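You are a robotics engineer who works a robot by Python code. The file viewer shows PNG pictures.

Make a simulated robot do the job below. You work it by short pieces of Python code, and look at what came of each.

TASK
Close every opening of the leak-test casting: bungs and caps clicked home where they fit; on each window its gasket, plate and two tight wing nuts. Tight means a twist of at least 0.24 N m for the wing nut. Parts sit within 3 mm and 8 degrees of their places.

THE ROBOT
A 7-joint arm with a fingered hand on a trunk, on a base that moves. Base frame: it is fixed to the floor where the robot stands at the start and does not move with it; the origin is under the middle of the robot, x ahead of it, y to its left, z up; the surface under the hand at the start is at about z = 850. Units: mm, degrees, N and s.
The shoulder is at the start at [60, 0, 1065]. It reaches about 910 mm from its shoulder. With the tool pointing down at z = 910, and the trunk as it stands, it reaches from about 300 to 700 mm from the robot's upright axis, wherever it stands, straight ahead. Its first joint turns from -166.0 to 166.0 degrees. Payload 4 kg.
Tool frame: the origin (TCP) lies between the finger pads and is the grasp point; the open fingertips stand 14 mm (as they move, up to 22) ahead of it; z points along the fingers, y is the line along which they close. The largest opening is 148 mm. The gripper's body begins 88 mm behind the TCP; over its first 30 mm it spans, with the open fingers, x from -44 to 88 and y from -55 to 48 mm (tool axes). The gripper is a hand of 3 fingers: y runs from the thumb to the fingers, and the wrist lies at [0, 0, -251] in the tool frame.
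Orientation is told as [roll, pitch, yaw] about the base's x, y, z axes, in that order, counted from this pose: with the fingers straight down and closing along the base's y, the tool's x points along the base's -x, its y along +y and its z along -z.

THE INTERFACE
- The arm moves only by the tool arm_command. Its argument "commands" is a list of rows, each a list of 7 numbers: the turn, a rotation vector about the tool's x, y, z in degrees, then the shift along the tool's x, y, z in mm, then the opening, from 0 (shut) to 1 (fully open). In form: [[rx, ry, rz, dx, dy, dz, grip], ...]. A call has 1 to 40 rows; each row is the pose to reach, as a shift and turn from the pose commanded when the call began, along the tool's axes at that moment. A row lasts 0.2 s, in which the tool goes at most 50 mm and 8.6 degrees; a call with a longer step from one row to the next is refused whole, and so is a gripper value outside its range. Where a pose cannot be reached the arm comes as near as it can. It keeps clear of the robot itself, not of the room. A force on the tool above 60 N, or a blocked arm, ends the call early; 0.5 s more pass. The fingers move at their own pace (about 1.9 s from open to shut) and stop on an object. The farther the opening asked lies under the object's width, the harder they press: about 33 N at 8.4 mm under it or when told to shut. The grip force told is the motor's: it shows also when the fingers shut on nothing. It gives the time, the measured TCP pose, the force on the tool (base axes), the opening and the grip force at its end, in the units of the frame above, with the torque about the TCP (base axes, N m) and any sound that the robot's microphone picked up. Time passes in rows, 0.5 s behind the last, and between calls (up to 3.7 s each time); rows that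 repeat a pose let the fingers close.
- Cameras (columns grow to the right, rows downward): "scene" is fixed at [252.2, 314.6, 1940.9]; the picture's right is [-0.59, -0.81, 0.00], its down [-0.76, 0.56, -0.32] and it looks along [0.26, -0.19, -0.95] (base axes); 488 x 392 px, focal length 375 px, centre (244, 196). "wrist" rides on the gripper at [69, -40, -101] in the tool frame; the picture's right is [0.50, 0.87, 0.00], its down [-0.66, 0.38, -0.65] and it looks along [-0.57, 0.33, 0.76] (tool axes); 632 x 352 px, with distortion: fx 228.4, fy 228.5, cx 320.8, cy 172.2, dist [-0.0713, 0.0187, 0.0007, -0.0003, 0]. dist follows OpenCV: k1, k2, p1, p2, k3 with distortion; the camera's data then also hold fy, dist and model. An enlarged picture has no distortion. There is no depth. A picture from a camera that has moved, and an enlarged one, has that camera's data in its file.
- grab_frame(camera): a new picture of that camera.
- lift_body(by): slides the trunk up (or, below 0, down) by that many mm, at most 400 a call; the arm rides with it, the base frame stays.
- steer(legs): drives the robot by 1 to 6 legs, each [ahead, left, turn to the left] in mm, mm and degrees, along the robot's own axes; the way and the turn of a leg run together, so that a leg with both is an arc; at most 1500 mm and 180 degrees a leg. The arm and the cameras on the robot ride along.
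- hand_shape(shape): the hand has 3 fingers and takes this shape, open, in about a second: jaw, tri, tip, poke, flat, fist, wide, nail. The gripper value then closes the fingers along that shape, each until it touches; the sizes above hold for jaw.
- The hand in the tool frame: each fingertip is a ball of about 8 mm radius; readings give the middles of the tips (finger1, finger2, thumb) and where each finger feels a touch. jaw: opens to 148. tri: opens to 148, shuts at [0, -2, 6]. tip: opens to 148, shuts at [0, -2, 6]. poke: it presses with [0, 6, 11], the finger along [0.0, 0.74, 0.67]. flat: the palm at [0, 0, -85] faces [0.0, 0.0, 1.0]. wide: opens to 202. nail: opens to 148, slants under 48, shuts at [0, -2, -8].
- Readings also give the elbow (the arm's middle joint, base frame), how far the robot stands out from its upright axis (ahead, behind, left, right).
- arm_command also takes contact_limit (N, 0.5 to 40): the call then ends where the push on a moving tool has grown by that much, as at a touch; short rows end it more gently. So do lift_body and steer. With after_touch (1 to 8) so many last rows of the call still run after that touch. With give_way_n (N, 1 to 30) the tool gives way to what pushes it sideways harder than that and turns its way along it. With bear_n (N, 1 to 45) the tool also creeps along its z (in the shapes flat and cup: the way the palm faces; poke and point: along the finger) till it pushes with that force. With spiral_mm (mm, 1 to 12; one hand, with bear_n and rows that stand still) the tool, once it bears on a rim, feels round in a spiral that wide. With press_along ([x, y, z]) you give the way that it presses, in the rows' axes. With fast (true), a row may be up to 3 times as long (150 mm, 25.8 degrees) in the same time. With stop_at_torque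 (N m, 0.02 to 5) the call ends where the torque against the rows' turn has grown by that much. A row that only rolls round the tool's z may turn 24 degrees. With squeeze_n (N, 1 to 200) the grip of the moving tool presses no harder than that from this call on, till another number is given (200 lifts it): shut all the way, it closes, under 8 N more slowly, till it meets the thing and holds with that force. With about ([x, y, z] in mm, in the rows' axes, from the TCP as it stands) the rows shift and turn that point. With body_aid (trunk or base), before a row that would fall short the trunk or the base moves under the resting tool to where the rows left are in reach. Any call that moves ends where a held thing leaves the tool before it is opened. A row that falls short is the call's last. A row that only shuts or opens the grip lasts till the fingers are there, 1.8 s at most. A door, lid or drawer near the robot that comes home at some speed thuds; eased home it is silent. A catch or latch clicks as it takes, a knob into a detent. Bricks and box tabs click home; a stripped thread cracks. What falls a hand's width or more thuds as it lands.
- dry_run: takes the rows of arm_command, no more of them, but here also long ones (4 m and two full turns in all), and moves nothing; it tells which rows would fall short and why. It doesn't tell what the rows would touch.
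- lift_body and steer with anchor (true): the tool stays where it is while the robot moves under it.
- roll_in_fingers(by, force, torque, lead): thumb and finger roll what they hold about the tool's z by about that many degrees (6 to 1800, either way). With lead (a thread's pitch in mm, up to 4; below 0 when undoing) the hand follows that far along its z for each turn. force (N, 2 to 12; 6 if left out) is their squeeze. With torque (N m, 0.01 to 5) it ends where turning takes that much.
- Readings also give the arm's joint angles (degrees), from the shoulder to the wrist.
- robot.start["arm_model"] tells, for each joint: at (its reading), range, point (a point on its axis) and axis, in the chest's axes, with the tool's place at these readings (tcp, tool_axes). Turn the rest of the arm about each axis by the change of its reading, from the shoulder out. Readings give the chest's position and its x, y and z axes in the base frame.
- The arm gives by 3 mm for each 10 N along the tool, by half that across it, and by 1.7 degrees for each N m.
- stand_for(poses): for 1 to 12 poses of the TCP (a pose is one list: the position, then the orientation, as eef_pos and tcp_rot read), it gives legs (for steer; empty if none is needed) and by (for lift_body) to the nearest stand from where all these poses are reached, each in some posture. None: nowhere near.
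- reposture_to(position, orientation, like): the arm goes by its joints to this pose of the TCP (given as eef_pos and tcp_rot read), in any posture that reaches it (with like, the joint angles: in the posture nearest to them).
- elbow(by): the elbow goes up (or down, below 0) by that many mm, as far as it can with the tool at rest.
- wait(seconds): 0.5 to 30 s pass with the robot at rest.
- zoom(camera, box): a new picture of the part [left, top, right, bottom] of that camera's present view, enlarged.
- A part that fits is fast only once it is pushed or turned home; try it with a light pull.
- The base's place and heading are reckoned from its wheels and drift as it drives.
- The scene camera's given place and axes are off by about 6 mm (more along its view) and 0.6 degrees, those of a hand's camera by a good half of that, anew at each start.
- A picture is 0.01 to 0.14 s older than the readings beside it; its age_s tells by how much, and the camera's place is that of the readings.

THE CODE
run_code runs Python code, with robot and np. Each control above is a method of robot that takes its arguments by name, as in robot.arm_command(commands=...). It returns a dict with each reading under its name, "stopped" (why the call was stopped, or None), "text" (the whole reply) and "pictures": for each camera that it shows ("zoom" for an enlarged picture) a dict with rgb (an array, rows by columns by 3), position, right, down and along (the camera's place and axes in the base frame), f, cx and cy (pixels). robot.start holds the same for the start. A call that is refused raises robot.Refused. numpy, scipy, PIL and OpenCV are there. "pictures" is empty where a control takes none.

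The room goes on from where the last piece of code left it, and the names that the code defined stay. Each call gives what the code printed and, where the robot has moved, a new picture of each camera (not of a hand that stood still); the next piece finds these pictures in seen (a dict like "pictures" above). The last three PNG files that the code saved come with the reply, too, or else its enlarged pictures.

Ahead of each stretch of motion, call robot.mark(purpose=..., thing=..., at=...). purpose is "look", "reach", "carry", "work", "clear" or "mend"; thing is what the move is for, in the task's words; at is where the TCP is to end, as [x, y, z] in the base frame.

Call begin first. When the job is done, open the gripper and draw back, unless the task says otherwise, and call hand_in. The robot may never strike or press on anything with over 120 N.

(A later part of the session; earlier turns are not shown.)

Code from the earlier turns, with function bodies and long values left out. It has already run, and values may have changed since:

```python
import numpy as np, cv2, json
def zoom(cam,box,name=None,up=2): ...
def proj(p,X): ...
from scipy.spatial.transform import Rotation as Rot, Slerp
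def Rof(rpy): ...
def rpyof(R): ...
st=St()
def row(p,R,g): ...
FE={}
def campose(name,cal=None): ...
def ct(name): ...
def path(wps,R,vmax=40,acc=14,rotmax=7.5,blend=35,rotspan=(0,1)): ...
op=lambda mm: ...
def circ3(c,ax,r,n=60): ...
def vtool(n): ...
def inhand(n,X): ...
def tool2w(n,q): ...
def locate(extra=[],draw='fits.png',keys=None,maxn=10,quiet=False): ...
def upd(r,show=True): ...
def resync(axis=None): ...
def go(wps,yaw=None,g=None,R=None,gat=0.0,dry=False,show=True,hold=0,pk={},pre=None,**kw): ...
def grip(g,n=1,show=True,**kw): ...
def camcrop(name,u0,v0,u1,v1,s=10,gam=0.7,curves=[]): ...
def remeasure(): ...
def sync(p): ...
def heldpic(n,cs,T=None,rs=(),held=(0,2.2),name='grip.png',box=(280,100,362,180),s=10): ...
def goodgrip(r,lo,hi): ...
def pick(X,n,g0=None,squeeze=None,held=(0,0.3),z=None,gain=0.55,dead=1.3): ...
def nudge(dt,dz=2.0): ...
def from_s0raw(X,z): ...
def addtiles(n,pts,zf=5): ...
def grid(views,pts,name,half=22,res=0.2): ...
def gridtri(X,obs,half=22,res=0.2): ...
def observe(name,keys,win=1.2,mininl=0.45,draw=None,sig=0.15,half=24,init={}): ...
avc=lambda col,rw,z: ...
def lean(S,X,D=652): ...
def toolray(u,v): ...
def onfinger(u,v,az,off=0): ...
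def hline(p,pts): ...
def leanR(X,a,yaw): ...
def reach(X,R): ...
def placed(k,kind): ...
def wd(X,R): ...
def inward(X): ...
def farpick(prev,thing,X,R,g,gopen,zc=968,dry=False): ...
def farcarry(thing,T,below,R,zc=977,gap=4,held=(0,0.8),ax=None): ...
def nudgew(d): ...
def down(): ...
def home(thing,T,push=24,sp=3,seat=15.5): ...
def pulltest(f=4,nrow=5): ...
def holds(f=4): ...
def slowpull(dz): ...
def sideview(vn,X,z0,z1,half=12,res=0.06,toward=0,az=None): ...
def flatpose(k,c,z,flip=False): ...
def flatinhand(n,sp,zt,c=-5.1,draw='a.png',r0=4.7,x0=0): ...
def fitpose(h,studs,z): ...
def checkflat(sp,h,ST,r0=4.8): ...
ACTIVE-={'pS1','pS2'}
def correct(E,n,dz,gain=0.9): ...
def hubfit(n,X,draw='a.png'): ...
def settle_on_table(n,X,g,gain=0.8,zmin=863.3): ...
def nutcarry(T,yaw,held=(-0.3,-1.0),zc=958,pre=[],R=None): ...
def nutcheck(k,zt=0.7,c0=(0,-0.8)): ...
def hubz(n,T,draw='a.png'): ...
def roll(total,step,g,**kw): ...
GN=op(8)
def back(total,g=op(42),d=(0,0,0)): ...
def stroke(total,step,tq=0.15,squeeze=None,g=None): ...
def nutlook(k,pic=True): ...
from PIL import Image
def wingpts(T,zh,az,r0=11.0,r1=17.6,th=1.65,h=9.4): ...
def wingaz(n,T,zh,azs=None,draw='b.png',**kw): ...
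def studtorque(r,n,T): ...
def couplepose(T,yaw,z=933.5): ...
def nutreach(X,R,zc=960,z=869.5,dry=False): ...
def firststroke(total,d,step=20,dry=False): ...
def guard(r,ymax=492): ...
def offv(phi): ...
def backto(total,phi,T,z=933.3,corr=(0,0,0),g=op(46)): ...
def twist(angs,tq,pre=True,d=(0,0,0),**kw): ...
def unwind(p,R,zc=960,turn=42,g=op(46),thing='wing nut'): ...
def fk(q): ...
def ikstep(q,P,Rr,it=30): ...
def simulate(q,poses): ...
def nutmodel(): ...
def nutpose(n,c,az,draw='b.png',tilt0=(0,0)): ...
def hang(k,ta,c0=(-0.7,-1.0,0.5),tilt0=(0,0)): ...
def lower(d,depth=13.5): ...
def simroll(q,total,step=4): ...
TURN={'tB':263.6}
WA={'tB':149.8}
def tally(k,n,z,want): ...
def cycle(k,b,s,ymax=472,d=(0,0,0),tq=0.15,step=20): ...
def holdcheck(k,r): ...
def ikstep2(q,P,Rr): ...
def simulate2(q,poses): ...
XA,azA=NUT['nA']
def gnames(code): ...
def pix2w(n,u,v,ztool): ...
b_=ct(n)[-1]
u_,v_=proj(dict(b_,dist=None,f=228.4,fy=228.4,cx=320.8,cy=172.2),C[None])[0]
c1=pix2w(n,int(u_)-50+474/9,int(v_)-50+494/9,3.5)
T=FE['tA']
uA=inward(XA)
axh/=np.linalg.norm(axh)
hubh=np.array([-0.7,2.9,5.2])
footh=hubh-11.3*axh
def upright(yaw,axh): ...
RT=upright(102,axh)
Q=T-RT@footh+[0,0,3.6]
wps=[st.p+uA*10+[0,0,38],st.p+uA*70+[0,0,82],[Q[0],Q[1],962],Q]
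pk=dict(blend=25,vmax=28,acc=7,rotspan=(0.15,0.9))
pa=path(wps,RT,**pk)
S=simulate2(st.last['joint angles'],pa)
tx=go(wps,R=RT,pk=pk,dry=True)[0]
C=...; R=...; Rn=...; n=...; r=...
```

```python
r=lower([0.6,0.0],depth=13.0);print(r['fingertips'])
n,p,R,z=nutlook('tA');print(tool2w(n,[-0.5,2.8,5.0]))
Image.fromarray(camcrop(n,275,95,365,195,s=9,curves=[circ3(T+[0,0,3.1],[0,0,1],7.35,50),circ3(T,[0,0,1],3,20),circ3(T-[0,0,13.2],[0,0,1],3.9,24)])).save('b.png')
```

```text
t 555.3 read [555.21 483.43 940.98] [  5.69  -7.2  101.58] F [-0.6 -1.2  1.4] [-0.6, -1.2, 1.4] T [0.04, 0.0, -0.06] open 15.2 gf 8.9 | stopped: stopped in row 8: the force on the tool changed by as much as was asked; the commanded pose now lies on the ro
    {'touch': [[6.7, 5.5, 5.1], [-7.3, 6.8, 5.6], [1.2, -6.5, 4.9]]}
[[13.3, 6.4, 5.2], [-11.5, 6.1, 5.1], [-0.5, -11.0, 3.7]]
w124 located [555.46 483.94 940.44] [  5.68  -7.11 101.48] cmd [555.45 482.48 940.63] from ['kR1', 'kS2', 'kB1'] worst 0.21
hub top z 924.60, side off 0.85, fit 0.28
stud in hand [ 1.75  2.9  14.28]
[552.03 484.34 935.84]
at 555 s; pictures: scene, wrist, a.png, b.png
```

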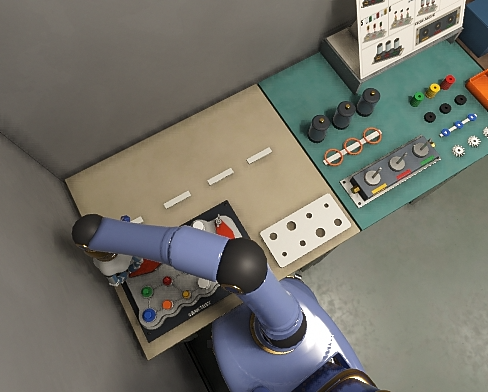

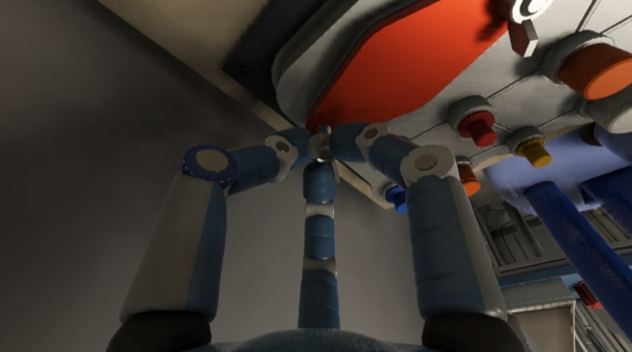

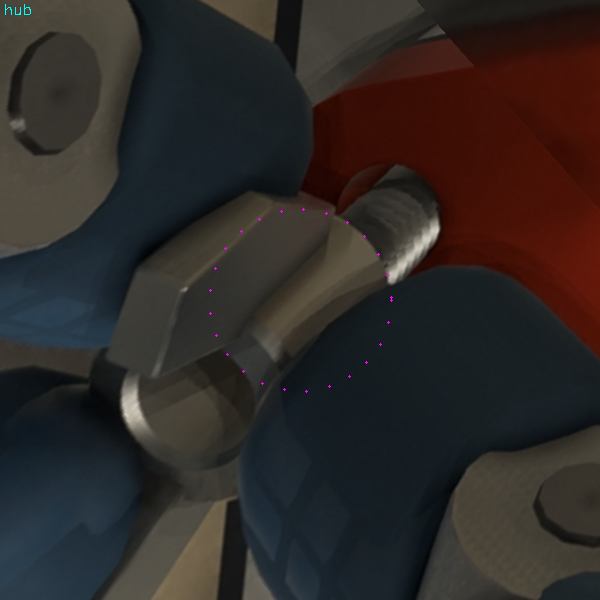

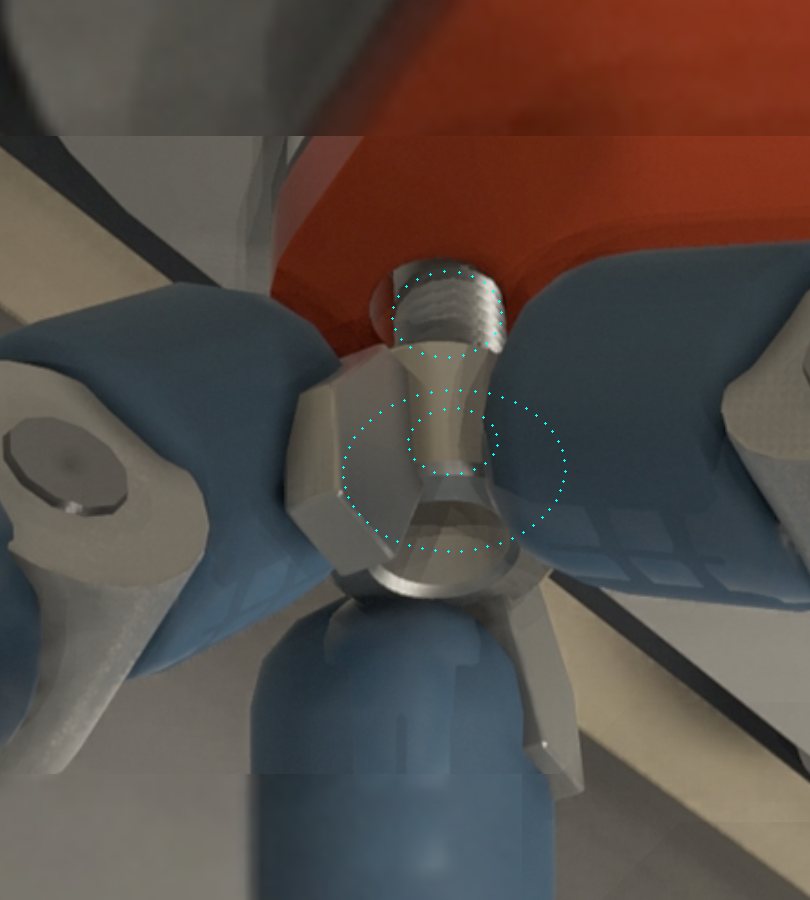

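```python
st.p[2]+=0.0
r=lower([-0.7,-1.1],depth=9.1);print(r['fingertips'])
n,p,R=locate(extra=[T+[0,0,2]],draw=None,keys=ACTIVE-{'kY2','tA'});print(tool2w(n,[-0.5,2.8,5.0]))
Image.fromarray(camcrop(n,275,95,365,195,s=9,curves=[circ3(T+[0,0,3.1],[0,0,1],7.35,50),circ3(T,[0,0,1],3,20),circ3(T-[0,0,13.2],[0,0,1],3.9,24)])).save('b.png')
```

```text
t 557.0 read [554.91 481.43 941.78] [  5.69  -7.2  101.58] F [-0.3 -0.2  2.3] [-0.3, -0.2, 2.3] T [-0.02, 0.02, 0.03] open 14.9 gf 9.6 | stopped: stopped in row 6: the force on the tool changed by as much as was asked; the commanded pose now lies on the ro
    {'touch': [[6.9, 5.5, 5.2], [-7.7, 5.1, 6.6], [0.3, -6.8, 4.7]]}
[[13.3, 6.4, 5.2], [-11.5, 6.1, 5.1], [0.0, -12.2, 4.7]]
w125 located [554.75 482.84 940.85] [  5.75  -7.21 101.49] cmd [554.75 481.38 941.2 ] from ['kR1', 'kS2'] worst 0.16
[551.31 483.25 936.25]
at 557 s; pictures: scene, wrist, b.png
```

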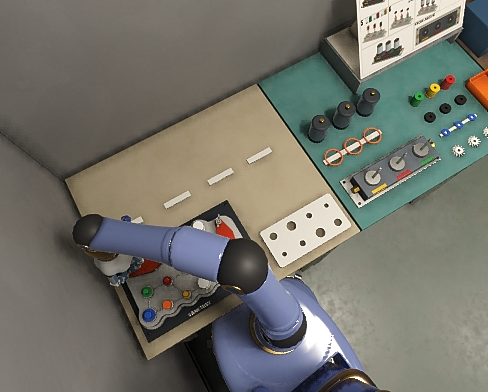

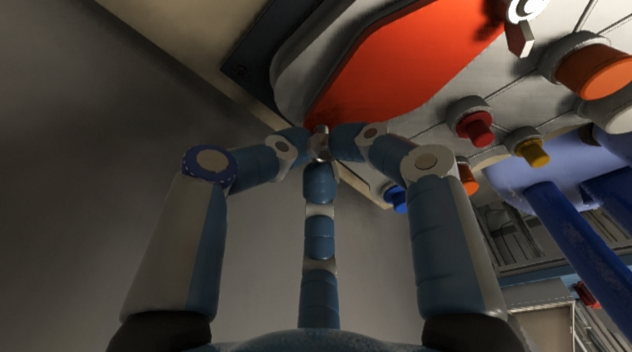

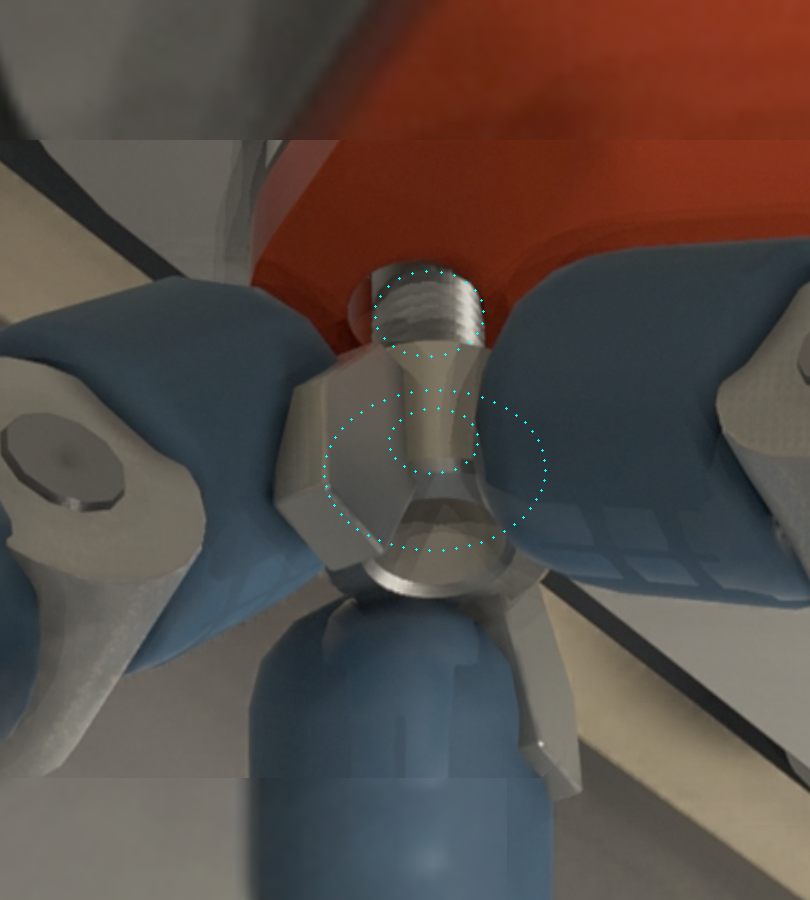

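```python
b_=ct(n)[-1];D=b_['along']+((275+435/9-320.8)/228.4)*b_['right']+((95+342/9-172.2)/228.4)*b_['down'];nc=-D*[1,1,0];nc/=np.linalg.norm(nc)
for zf in(925.0,925.7,926.4): Xf=b_['position']+D*(zf-b_['position'][2])/D[2];print(zf,Xf-7.6*nc-T)
d=-1.5*nc;print(d)
Ps=[st.p+[0,0,1.0]+0.3*d,st.p+d+[0,0,1.0]]+[st.p+d-[0,0,z] for z in np.arange(0,9.2,1.3)]
r=robot.arm_command(commands=[row(P_,st.R,st.g) for P_ in Ps],contact_limit=3.5);st.p=Ps[-1].copy();upd(r)
if r['stopped']: resync()
n,p,R=locate(extra=[T+[0,0,2]],draw=None,keys=ACTIVE-{'kY2','tA'});print(tool2w(n,[0.4,2.3,3.8]))
Image.fromarray(camcrop(n,275,95,365,195,s=9,curves=[circ3(T+[0,0,3.1],[0,0,1],7.35,50),circ3(T,[0,0,1],3,20),circ3(T-[0,0,13.2],[0,0,1],3.9,24)])).save('b.png')
```

```text
925.0 [-0.36 -0.16 -1.41]
925.7 [ 0.06 -0.59 -0.71]
926.4 [ 0.47 -1.01 -0.01]
[-1.04  1.08 -0.  ]
t 559.7 read [553.61 483.03 932.68] [  5.79  -7.1  101.58] F [-0.8  0.5  1.2] [-0.8, 0.5, 1.2] T [0.05, 0.07, 0.0] open 14.6 gf 9.3 | stopped: stopped in row 10: the force on the tool changed by as much as was asked; the commanded pose now lies on the r
    {'touch': [[6.7, 6.3, 6.7], [-7.5, 6.1, 5.9], [1.5, -6.8, 4.5]]}
w126 located [553.78 484.26 932.74] [  5.83  -7.15 101.56] cmd [553.7  482.45 932.38] from ['kR1'] worst 0.02
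[551.15 483.77 929.17]
at 560 s; pictures: scene, wrist, b.png
```

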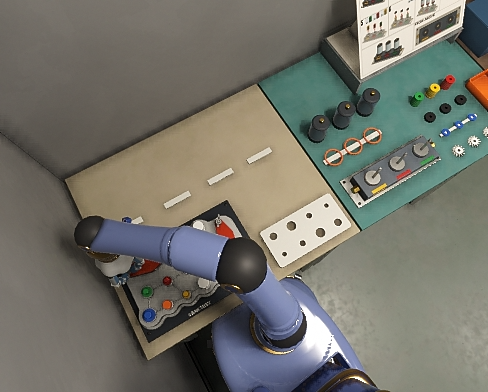

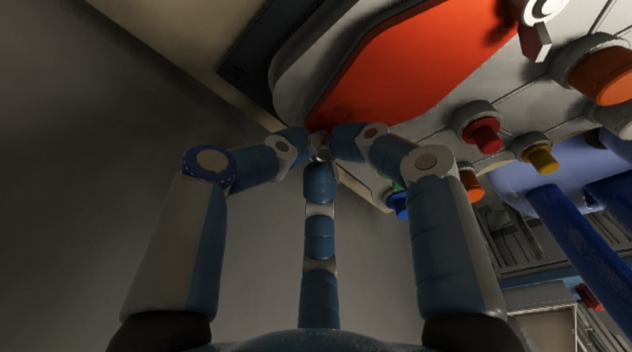

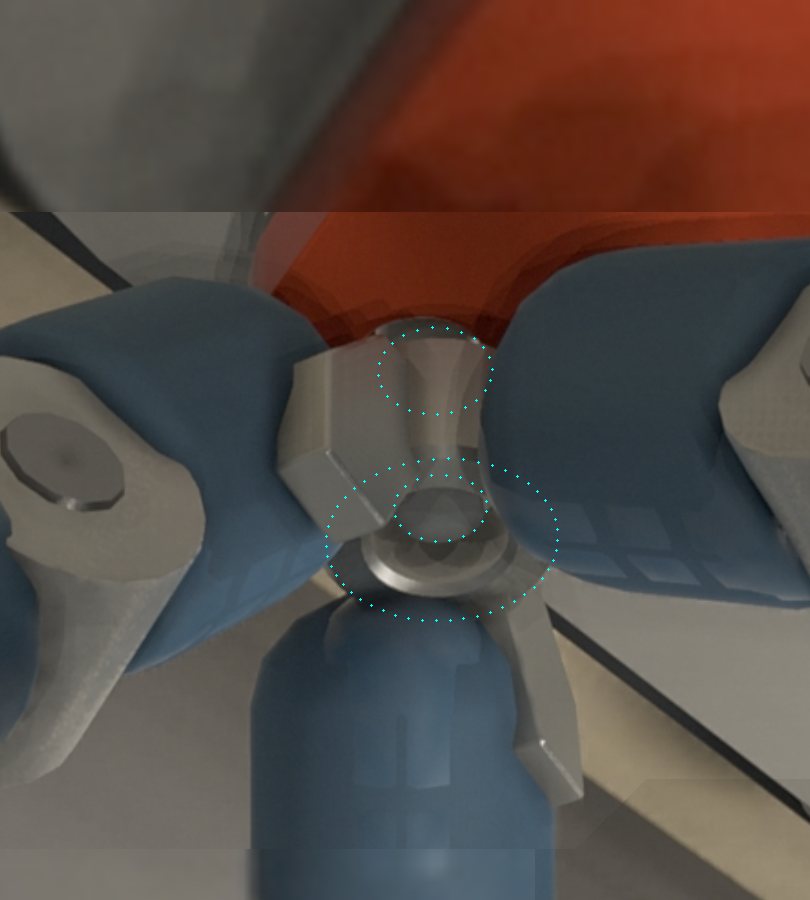

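```python
g=seen['wrist'];im=g['rgb'];Image.fromarray(im).resize((1264,704),Image.LANCZOS).save('a.png')
gr=cv2.GaussianBlur(im.astype(np.float32),(0,0),0.8);pc_,Rc_=campose(n)
K=np.array([[228.4,0,320.8],[0,228.5,172.2],[0,0,1]]);dist=np.array([-0.0713,0.0187,0.0007,-0.0003,0])
for v_ in(5,20,35,50,65,80,95):
    u0_=int(150+v_*1.13);seg=gr[v_,u0_-22:u0_+22];ch=seg[:,0]-seg[:,2];j=np.argmax(np.diff(ch));u_=u0_-22+j+0.5
    xy=cv2.undistortPoints(np.array([[[u_,v_]]],float),K,dist)[0,0];b_=ct(n)[0];Dv=Rc_@np.array([xy[0],xy[1],1]) if abs(Rc_[:,2]@np.array(g['along']))>0.9 else Rc_.T@np.array([xy[0],xy[1],1])
    print(v_,u_,pc_+Dv*(851.5-pc_[2])/Dv[2])
zoom('scene',[70,200,190,296],'b.png',up=2)
```

```text
5 133.5 [677.74 518.62 851.5 ]
20 152.5 [666.46 520.02 851.5 ]
35 179.5 [649.78 518.05 851.5 ]
50 195.5 [637.64 520.98 851.5 ]
65 230.5 [613.44 515.01 851.5 ]
80 248.5 [597.22 517.01 851.5 ]
95 272.5 [575.62 515.97 851.5 ]
at 560 s; pictures: a.png, b.png
```

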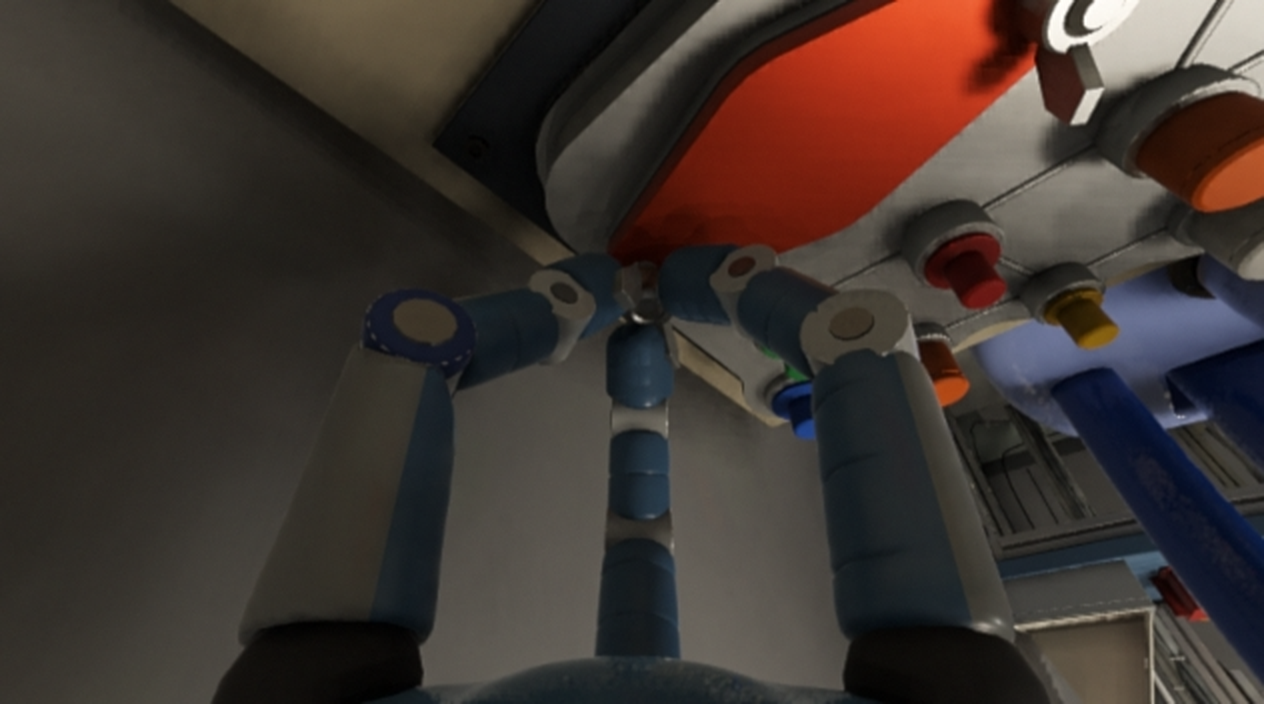

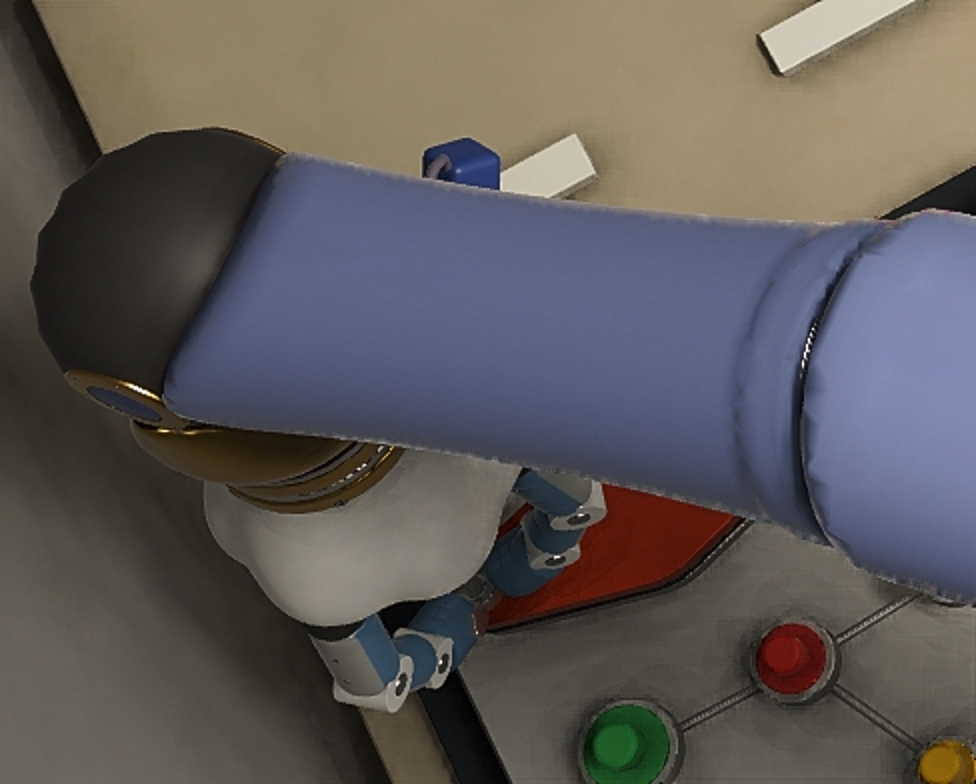

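```python
for u_,v_ in[(170,0),(340,122),(430,190),(535,264),(690,378),(772,425)]:
    xy=cv2.undistortPoints(np.array([[[u_/2-0.25,v_/2-0.25]]],float),K,dist)[0,0];Dv=Rc_@np.array([xy[0],xy[1],1])
    print(pc_+Dv*(851.5-pc_[2])/Dv[2])
print(Rc_[:,2],g['along'],pc_)
```

```text
[700.89 535.11 851.5 ]
[649.62 540.98 851.5 ]
[612.18 546.69 851.5 ]
[557.81 552.38 851.5 ]
[434.02 568.31 851.5 ]
[343.23 569.84 851.5 ]
[-0.52  0.56 -0.64] [-0.52  0.56 -0.64] [ 616.76  415.76 1020.46]
at 560 s; pictures: none, as the robot has not moved
```

```python
robot.mark(purpose='work',thing='wing nut',at=[float(T[0]),float(T[1]),928.5])
r=go([np.array([T[0],T[1]-1.0,929.8])],R=Rof([0,0,102]),pre=op(38),pk=dict(rotmax=3.2));guard(r);print(r['joint angles'])
n,p,R,z=nutlook('tA');C,Rn=nutpose(n,np.array([T[0],T[1],z or 929.5]),-20)
```

```text
t 562.4 read [551.51 481.93 930.98] [ -0.01  -0.2  101.77] F [-0.3  0.3  0.2] [-0.3, 0.3, 0.2] T [-0.04, 0.02, 0.0] open 37.6 gf 0.1 | stopped: 
   elbow [322.3, 267.1, 1281.1] J7 -147.5 [330.0, -70.0] F [-0.3, 0.3, 0.2] Tz 0.0 pos [551.51 481.93 930.98]
[-7.4, 16.2, 34.4, 100.9, -9.7, 65.9, -147.5]
w127 located [551.63 482.98 929.65] [ -0.01  -0.19 101.73] cmd [551.24 482.07 929.8 ] from ['kG1', 'kB1', 'kR1', 'kS2'] worst 0.25
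hub top z 928.82, side off 0.08, fit 0.64
stud in hand [-0.16  0.36  3.25]
  score 0.312 hub [551.3  483.18 928.78] in hand [-0.26  0.28  0.87] axis [ 0.01 -0.02  1.  ] tilt 1.3 az -20.8
  score 0.307 hub [551.61 483.08 929.09] in hand [-0.1  -0.    0.56] axis [-0.   -0.04  1.  ] tilt 2.2 az -21.2
  score 0.304 hub [551.28 483.44 928.39] in hand [-0.53  0.25  1.26] axis [ 0.05 -0.04  1.  ] tilt 3.9 az -19.8
at 562 s; pictures: scene, wrist, a.png, b.png
```

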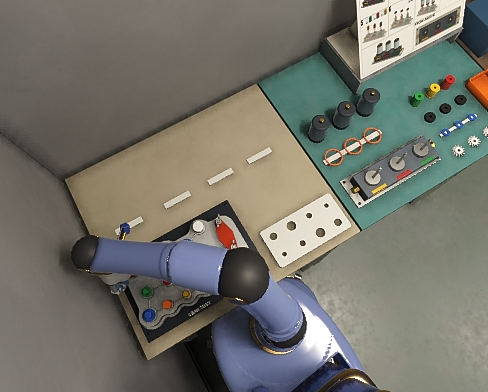

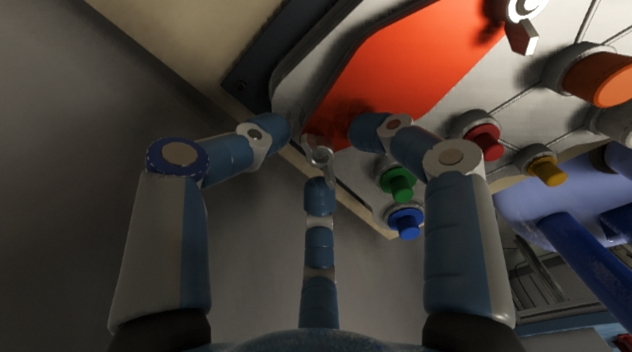

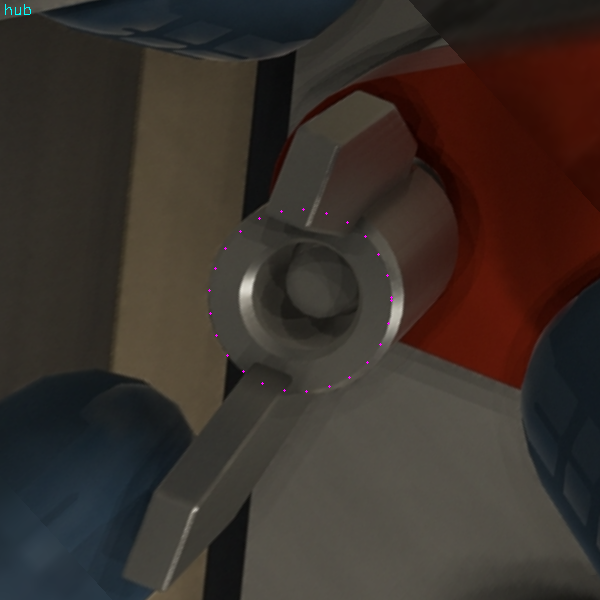

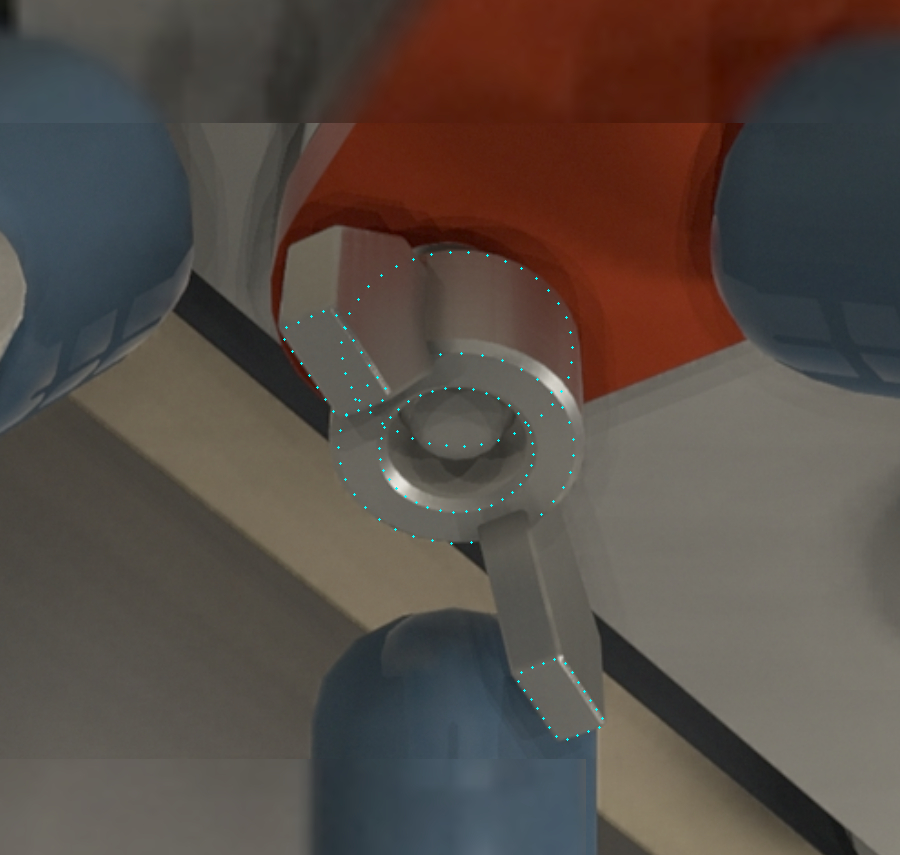

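```python
print('predicted elbow y',simroll(st.last['joint angles'],168)[:,8].max())
r=grip(GN,squeeze_n=9)
r=firststroke(168,[-0.2,0.1,0]);guard(r)
TURN['tA']=0.;WA['tA']=-20.8
n,p,R,z=nutlook('tA');tally('tA',n,z or 928.5,164)
zoom('scene',[70,215,190,311],'a.png',up=2)
```

```text
predicted elbow y 292.5225594330877
t 563.5 read [551.61 482.23 931.08] [ -0.01  -0.2  101.77] F [0.28 0.54 0.17] [0.1, 1.2, 0.7] T [0.04, -0.01, 0.0] open 15.9 gf 6.0 | stopped: 
    {'touch': [[6.7, 5.5, 4.5], [-7.7, 8.9, 4.8], [4.1, -9.4, 4.6]]}
t 565.8 read [550.51 481.43 928.78] [  0.01   0.09 -66.23] F [-0.8 -0.1  0.9] [-0.8, -0.1, 0.9] T [-0.02, 0.02, 0.01] open 16.6 gf 6.0 | stopped: 
    {'touch': [[8.1, 5.6, 5.0], [-6.5, 4.8, 4.1], [3.1, -8.7, 4.9]]}
   elbow [306.7, 286.6, 1284.5] J7 14.5 [160.0, -240.0] F [-0.8, -0.1, 0.9] Tz 0.01 pos [550.51 481.43 928.78]
w128 located [551.35 481.76 928.56] [  0.02   0.02 -66.2 ] cmd [551.04 482.17 928.55] from ['kR1', 'kS2', 'kG1'] worst 0.28
hub top z 929.21, side off 0.03, fit 0.48
stud in hand [1.24 0.43 2.15]
wing az world -186.6, in tool 120.4, dz -0.5 score 0.52 (median 0.20)
   turned in all 166
at 566 s; pictures: scene, wrist, b.png, a.png
```

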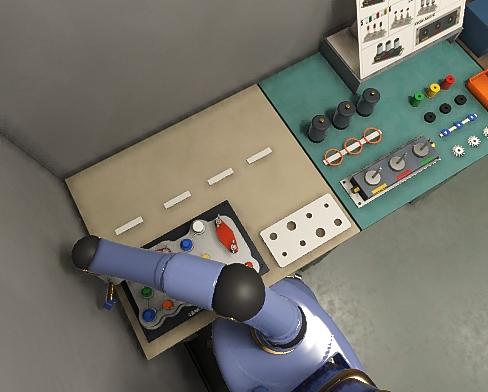

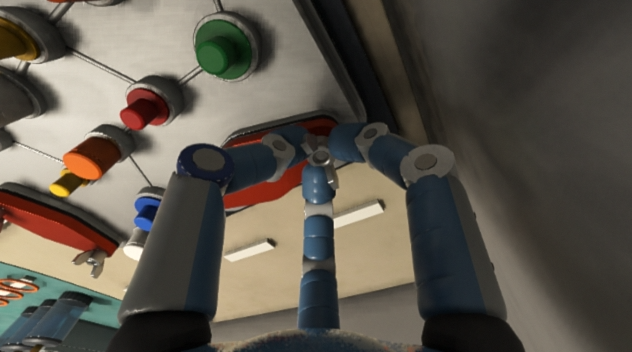

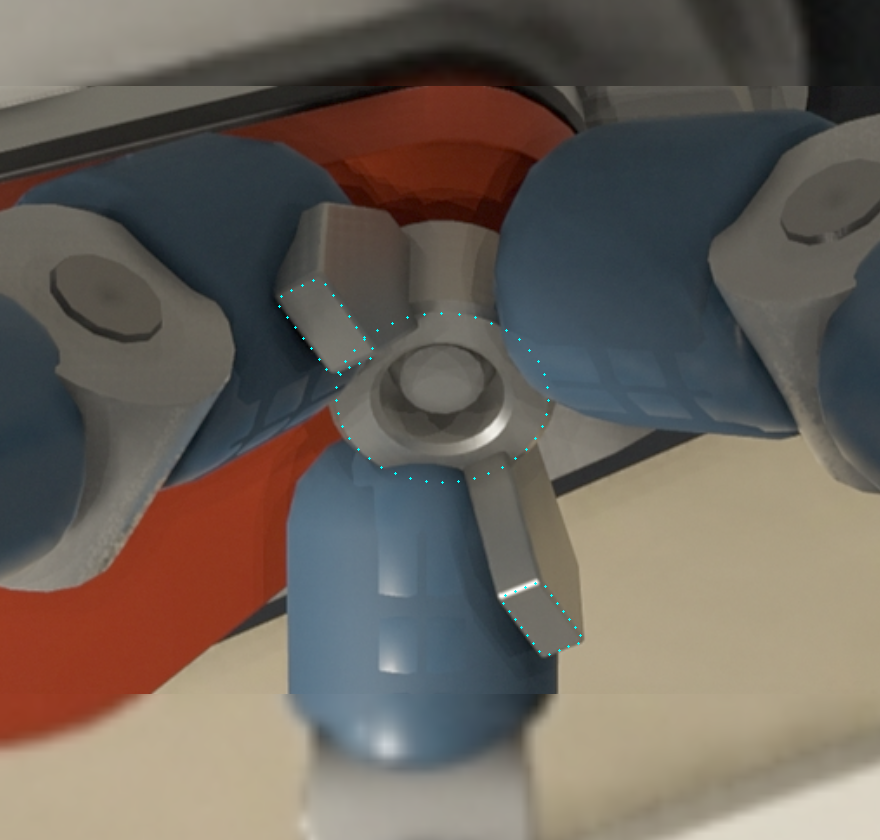

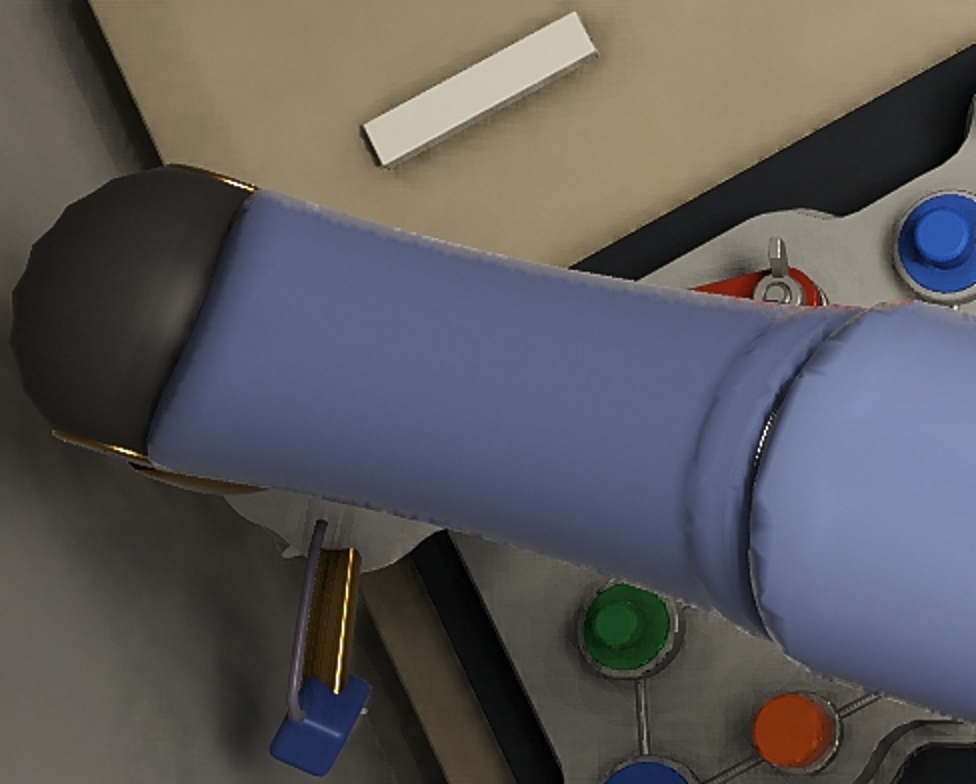

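```python
for i in range(4):
    o=cycle('tA',180,180,ymax=400)
    if o is None: break
```

```text
elbow [325.9, 263.7, 1278.7] J7 -158.1 [340.0, -60.0] F [-1.1, -0.7, 0.6] Tz 0.02 pos [551.51 482.23 929.28]
   predicted elbow y 293
t 572.0 read [550.81 482.33 927.48] [ -0.09  -0.11 -65.83] F [ 1.  -1.9  0. ] [1.0, -1.9, 0.0] T [-0.04, -0.02, 0.02] open 17.2 gf 9.1 | stopped: 
    {'touch': [[7.7, 3.6, 4.9], [-6.0, 3.5, 4.4], [4.4, -9.3, 3.7]]}
   elbow [301.5, 289.8, 1286.8] J7 14.7 [160.0, -240.0] F [1.0, -1.9, 0.0] Tz 0.02 pos [550.81 482.33 927.48]
w129 located [551.79 482.22 927.02] [  0.03  -0.16 -65.9 ] cmd [551.04 482.17 928.55] from ['kR1', 'kS2', 'kG1'] worst 0.39
hub top z 928.08, side off 0.21, fit 0.60
stud in hand [ 1.   -0.15  0.61]
wing az world -365.1, in tool 119.1, dz -0.9 score 0.50 (median 0.21)
   turned in all 344
   elbow [328.7, 259.3, 1277.9] J7 -158.1 [340.0, -60.0] F [0.1, 0.2, 0.4] Tz -0.01 pos [550.61 483.03 928.98]
   predicted elbow y 292
t 578.9 read [552.01 481.53 928.58] [ -0.09  -0.01 -66.23] F [-0.5 -1.2 -2.4] [-0.5, -1.2, -2.4] T [-0.02, -0.01, 0.02] open 15.7 gf 7.2 | stopped: 
    {'touch': [[7.6, 4.2, 5.5], [-7.2, 6.3, 3.7], [4.3, -10.4, 4.8]]}
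   elbow [306.8, 286.4, 1280.6] J7 14.9 [160.0, -240.0] F [-0.5, -1.2, -2.4] Tz 0.02 pos [552.01 481.53 928.58]
w130 located [551.79 482.4  927.2 ] [ -0.09  -0.01 -66.22] cmd [551.04 482.17 928.55] from ['kG1', 'kR1', 'kS2', 'kB2'] worst 0.22
hub top z 927.90, side off 0.26, fit 0.59
stud in hand [ 0.83 -0.23  0.8 ]
wing az world -547.8, in tool 121.6, dz -0.9 score 0.48 (median 0.21)
   turned in all 527
   elbow [326.0, 263.9, 1281.6] J7 -158.6 [340.0, -60.0] F [0.0, 0.7, 0.1] Tz -0.05 pos [552.51 483.03 927.98]
   predicted elbow y 294
t 585.8 read [550.91 482.23 927.68] [  0.11  -0.11 -66.23] F [-0.7 -0.8  0.2] [-0.7, -0.8, 0.2] T [0.0, 0.03, 0.03] open 16.8 gf 6.4 | stopped: 
    {'touch': [[8.1, 4.7, 4.5], [-7.3, 4.5, 3.7], [3.6, -9.8, 5.3]]}
   elbow [305.7, 287.0, 1284.0] J7 14.8 [160.0, -240.0] F [-0.7, -0.8, 0.2] Tz 0.03 pos [550.91 482.23 927.68]
w131 located [551.5  482.28 927.55] [  0.09  -0.21 -66.25] cmd [551.04 482.17 928.55] from ['kG1', 'kR1', 'kS2'] worst 0.36
hub top z 927.06, side off 0.04, fit 0.53
stud in hand [0.83 0.08 1.14]
wing az world -727.0, in tool 120.8, dz -0.7 score 0.50 (median 0.21)
   turned in all 706
   elbow [330.6, 261.7, 1273.7] J7 -158.3 [340.0, -60.0] F [0.1, -0.4, -0.5] Tz 0.03 pos [550.41 482.33 927.38]
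   predicted elbow y 293
t 592.0 read [550.01 481.73 926.38] [ -0.09  -0.41 -66.23] F [ 1.3 -2.   0.2] [1.3, -2.0, 0.2] T [-0.06, -0.01, 0.04] open 14.6 gf 8.6 | stopped: 
    {'touch': [[8.2, 5.5, 4.8], [-7.0, 3.5, 4.7], [4.6, -9.8, 5.0]]}
   elbow [304.9, 290.8, 1281.1] J7 15.2 [160.0, -240.0] F [1.3, -2.0, 0.2] Tz 0.04 pos [550.01 481.73 926.38]
w132 located [551.08 481.98 926.62] [ -0.04  -0.41 -66.27] cmd [551.04 482.17 928.55] from ['kR1', 'kS2', 'kG1'] worst 0.29
hub top z 926.38, side off 0.02, fit 0.50
stud in hand [0.93 0.59 0.21]
wing az world -906.8, in tool 120.5, dz -0.3 score 0.50 (median 0.21)
   turned in all 886
at 592 s; pictures: scene, wrist, a.png, b.png
```

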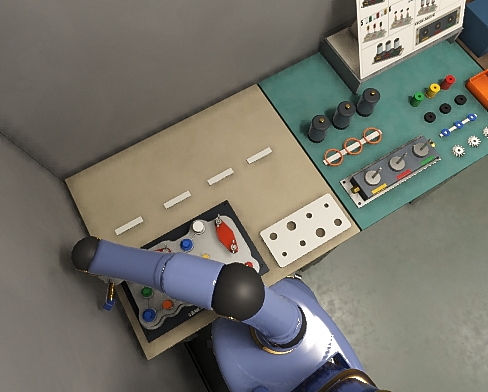

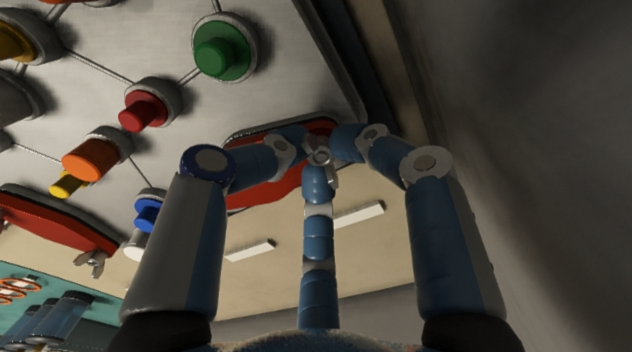

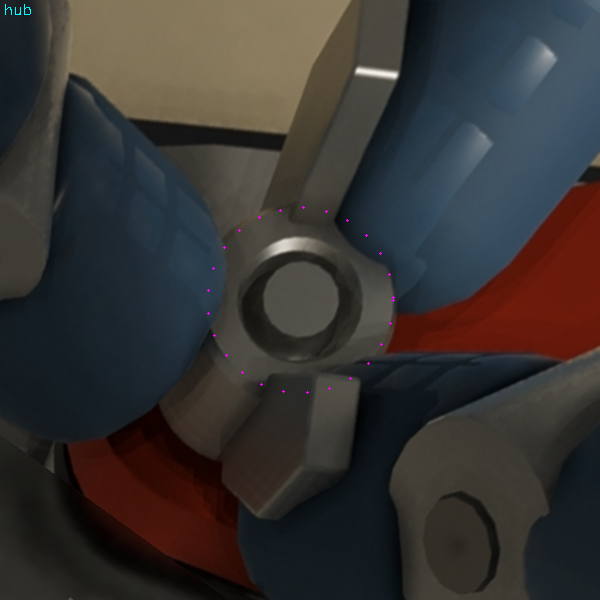

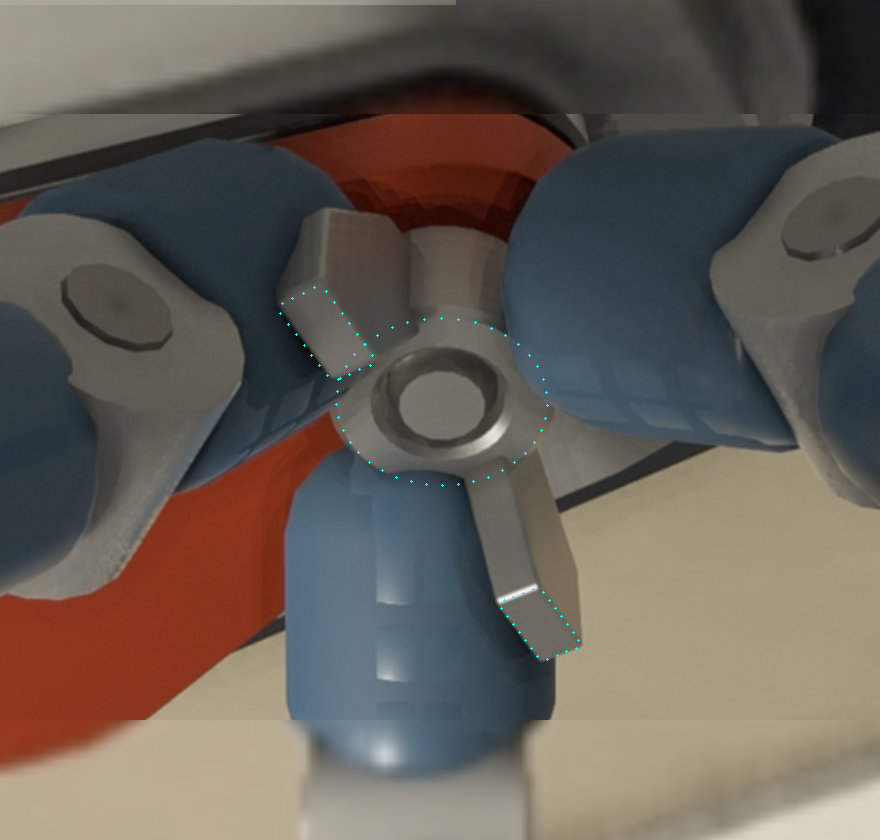

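```python
for i in range(3):
    o=cycle('tA',180,180,ymax=400,d=(0,0,0.5) if i==0 else (0,0,0),step=20 if i<2 else 15)
    if o is None: break
if o is not None:
    ta=(rpyof(st.R)[2]-WA['tA'])%180;b=(115-ta)%180;print(ta,b)
    if 160<b<182 or b<3:
        r=backto(b if b>3 else b+180,330,T,z=934.0,g=op(44));guard(r)
        n,p,R,z=nutlook('tA');tally('tA',n,z or 924.5,0);print('want stud in hand',offv(330))
```

```text
elbow [325.8, 262.6, 1278.3] J7 -158.0 [340.0, -60.0] F [-0.3, -0.5, 0.1] Tz -0.02 pos [550.51 483.03 929.08]
   predicted elbow y 291
t 598.8 read [550.41 481.93 927.88] [ -0.09  -0.21 -66.03] F [ 1.5 -1.7 -0.5] [1.5, -1.7, -0.5] T [0.02, 0.02, 0.06] open 22.0 gf 6.9 | stopped: 
    {'touch': [[7.3, 4.1, 3.9], [-6.6, 4.9, 4.2], [4.5, -11.6, 4.2]]}
   elbow [308.6, 285.7, 1280.0] J7 15.0 [160.0, -240.0] F [1.5, -1.7, -0.5] Tz 0.06 pos [550.41 481.93 927.88]
w133 located [551.79 482.06 927.57] [ -0.03  -0.22 -66.03] cmd [551.04 482.17 929.05] from ['kG1', 'kR1', 'kS2'] worst 0.26
hub top z 925.78, side off 0.17, fit 0.45
stud in hand [ 1.15 -0.09  1.16]
wing az world -1085.0, in tool 119.0, dz -0.7 score 0.46 (median 0.21)
   turned in all 1064
   elbow [326.5, 263.9, 1275.7] J7 -159.0 [340.0, -60.0] F [1.2, 0.6, 0.5] Tz 0.03 pos [549.31 482.33 929.38]
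   predicted elbow y 293
t 604.8 read [550.41 481.43 928.18] [  0.01  -0.11 -65.93] F [ 3.3 -0.6  0.4] [3.3, -0.6, 0.4] T [0.01, 0.0, 0.01] open 14.6 gf 8.3 | stopped: 
    {'touch': [[7.9, 5.2, 4.8], [-6.3, 4.4, 5.7], [3.2, -9.8, 5.4]]}
   elbow [303.6, 288.0, 1281.1] J7 14.3 [160.0, -240.0] F [3.3, -0.6, 0.4] Tz 0.01 pos [550.41 481.43 928.18]
w134 located [551.26 481.54 927.61] [  0.13  -0.14 -65.95] cmd [551.04 482.17 929.05] from ['kG1', 'kR1', 'kS2', 'kB2'] worst 0.20
stud in hand [1.4  0.61 1.2 ]
wing az world -1265.8, in tool 119.8, dz -0.3 score 0.45 (median 0.22)
   turned in all 1245
   elbow [328.5, 263.3, 1278.5] J7 -158.9 [340.0, -60.0] F [-0.2, 0.5, -0.3] Tz 0.0 pos [549.01 481.43 929.98]
   predicted elbow y 292
t 611.8 read [553.11 482.53 927.68] [  0.21  -0.11 -66.13] F [ 2.4 -1.5  0.3] [2.4, -1.5, 0.3] T [0.04, -0.04, 0.06] open 17.0 gf 8.8 | stopped: 
    {'touch': [[7.5, 3.9, 5.3], [-6.2, 3.9, 4.6], [4.8, -11.0, 4.9]]}
   elbow [306.5, 287.6, 1283.8] J7 14.7 [160.0, -240.0] F [2.4, -1.5, 0.3] Tz 0.06 pos [553.11 482.53 927.68]
w135 located [552.49 482.1  927.96] [  0.19  -0.11 -66.2 ] cmd [551.04 482.17 929.05] from ['kR1', 'kS2', 'kG1'] worst 0.28
hub top z 924.47, side off 0.01, fit 0.43
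stud in hand [ 1.4  -0.76  1.55]
wing az world -1445.3, in tool 119.1, dz -0.3 score 0.40 (median 0.22)
   turned in all 1424
119.29999999999995 175.70000000000005
t 615.5 read [542.51 487.53 932.67] [ -0.01  -0.09 109.97] F [-0.4  0.8 -0.5] [-0.4, 0.8, -0.5] T [0.0, 0.02, 0.03] open 45.2 gf 0.1 | stopped: 
   elbow [319.8, 263.1, 1282.1] J7 -153.6 [340.0, -20.0] F [-0.4, 0.8, -0.5] Tz 0.03 pos [542.51 487.53 932.67]
w136 located [542.98 488.45 932.24] [  0.01  -0.05 109.82] cmd [543.8  488.31 934.  ] from ['kS2', 'kB1', 'kG1'] worst 0.07
hub top z 923.76, side off 0.09, fit 0.54
stud in hand [ 7.87 -5.95  5.82]
wing az world -1446.3, in tool 116.1, dz 0.0 score 0.40 (median 0.19)
   turned in all 1426
want stud in hand [ 8.23 -4.75  0.  ]
at 616 s; pictures: scene, wrist, a.png, b.png
```

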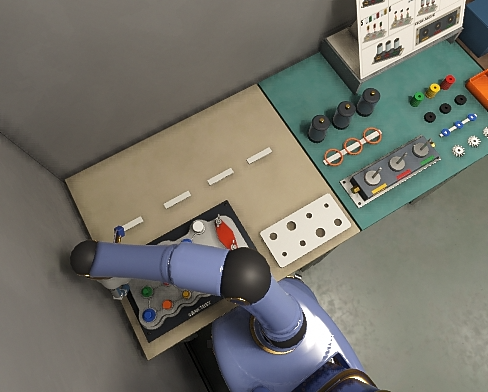

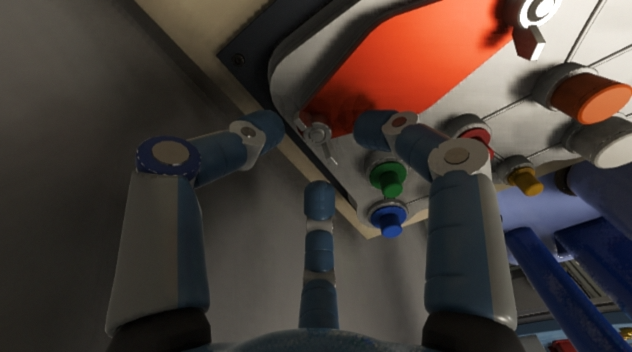

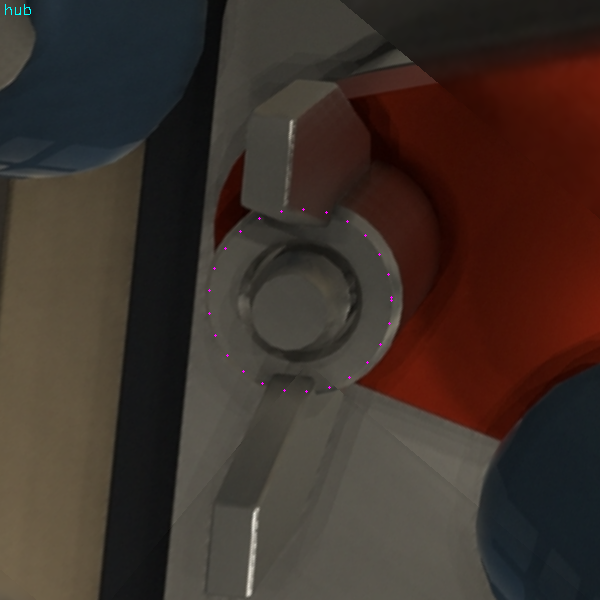

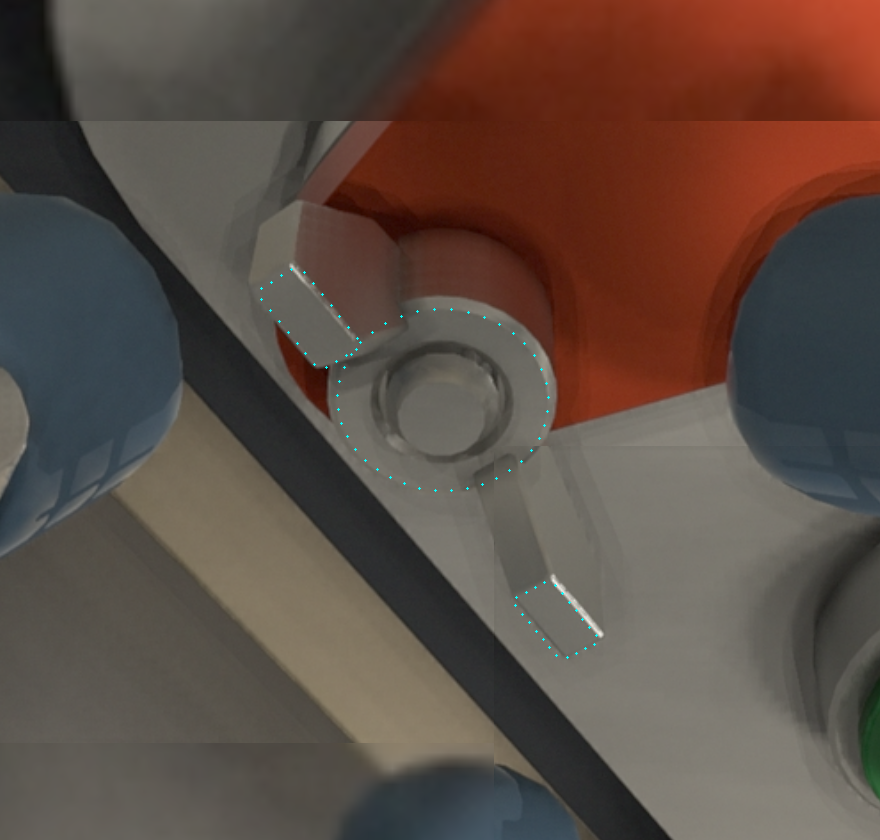

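```python
angs=np.r_[np.arange(1,12)*8.2,np.arange(96,166,4.5)]
r=twist(angs,0.33,d=(-0.2,-0.5,0));guard(r)
n,p,R,z=holdcheck('tA',r)
```

```text
t 623.6 read [564.31 481.02 934.58] [  0.41  -0.11 -37.53] F [3.  0.2 0.1] [3.0, 0.2, 0.1] T [0.04, -0.07, 0.23] open 23.2 gf 4.2 | stopped: stopped in row 26: the torque grew by the amount asked; the commanded pose is now the measured one
    {'touch': [[18.2, 7.7, 6.8], None, [4.6, -20.2, 7.2]]}
turned 147.2
[[22.9, 6.2, 6.4], [-11.9, 5.9, 3.1], [0.2, -13.4, 3.1]] -14.0
   elbow [312.7, 286.4, 1277.4] J7 -14.0 [190.0, -210.0] F [3.0, 0.2, 0.1] Tz 0.23 pos [564.31 481.02 934.58]
w137 located [564.25 481.07 933.6 ] [  0.43  -0.03 -37.51] cmd [564.31 481.02 934.58] from ['kB2'] worst 0.02
hub top z 924.24, side off 0.44, fit 0.60
stud in hand [11.54 -6.39  7.14]
torque [0.24 0.24 0.27] 0.24962767717517767 [[18.0, 7.8, 7.4], None, [4.9, -19.9, 7.0]] []
w138 located [564.32 481.06 933.6 ] [  0.36   0.03 -37.58] cmd [564.31 481.02 934.58] from ['kB2'] worst 0.02
hub top z 924.42, side off 0.42, fit 0.61
stud in hand [11.59 -6.43  7.16]
wing az world 140.2, in tool 2.2, dz 0.5 score 0.29 (median 0.15)
at 625 s; pictures: scene, wrist, b.png
```

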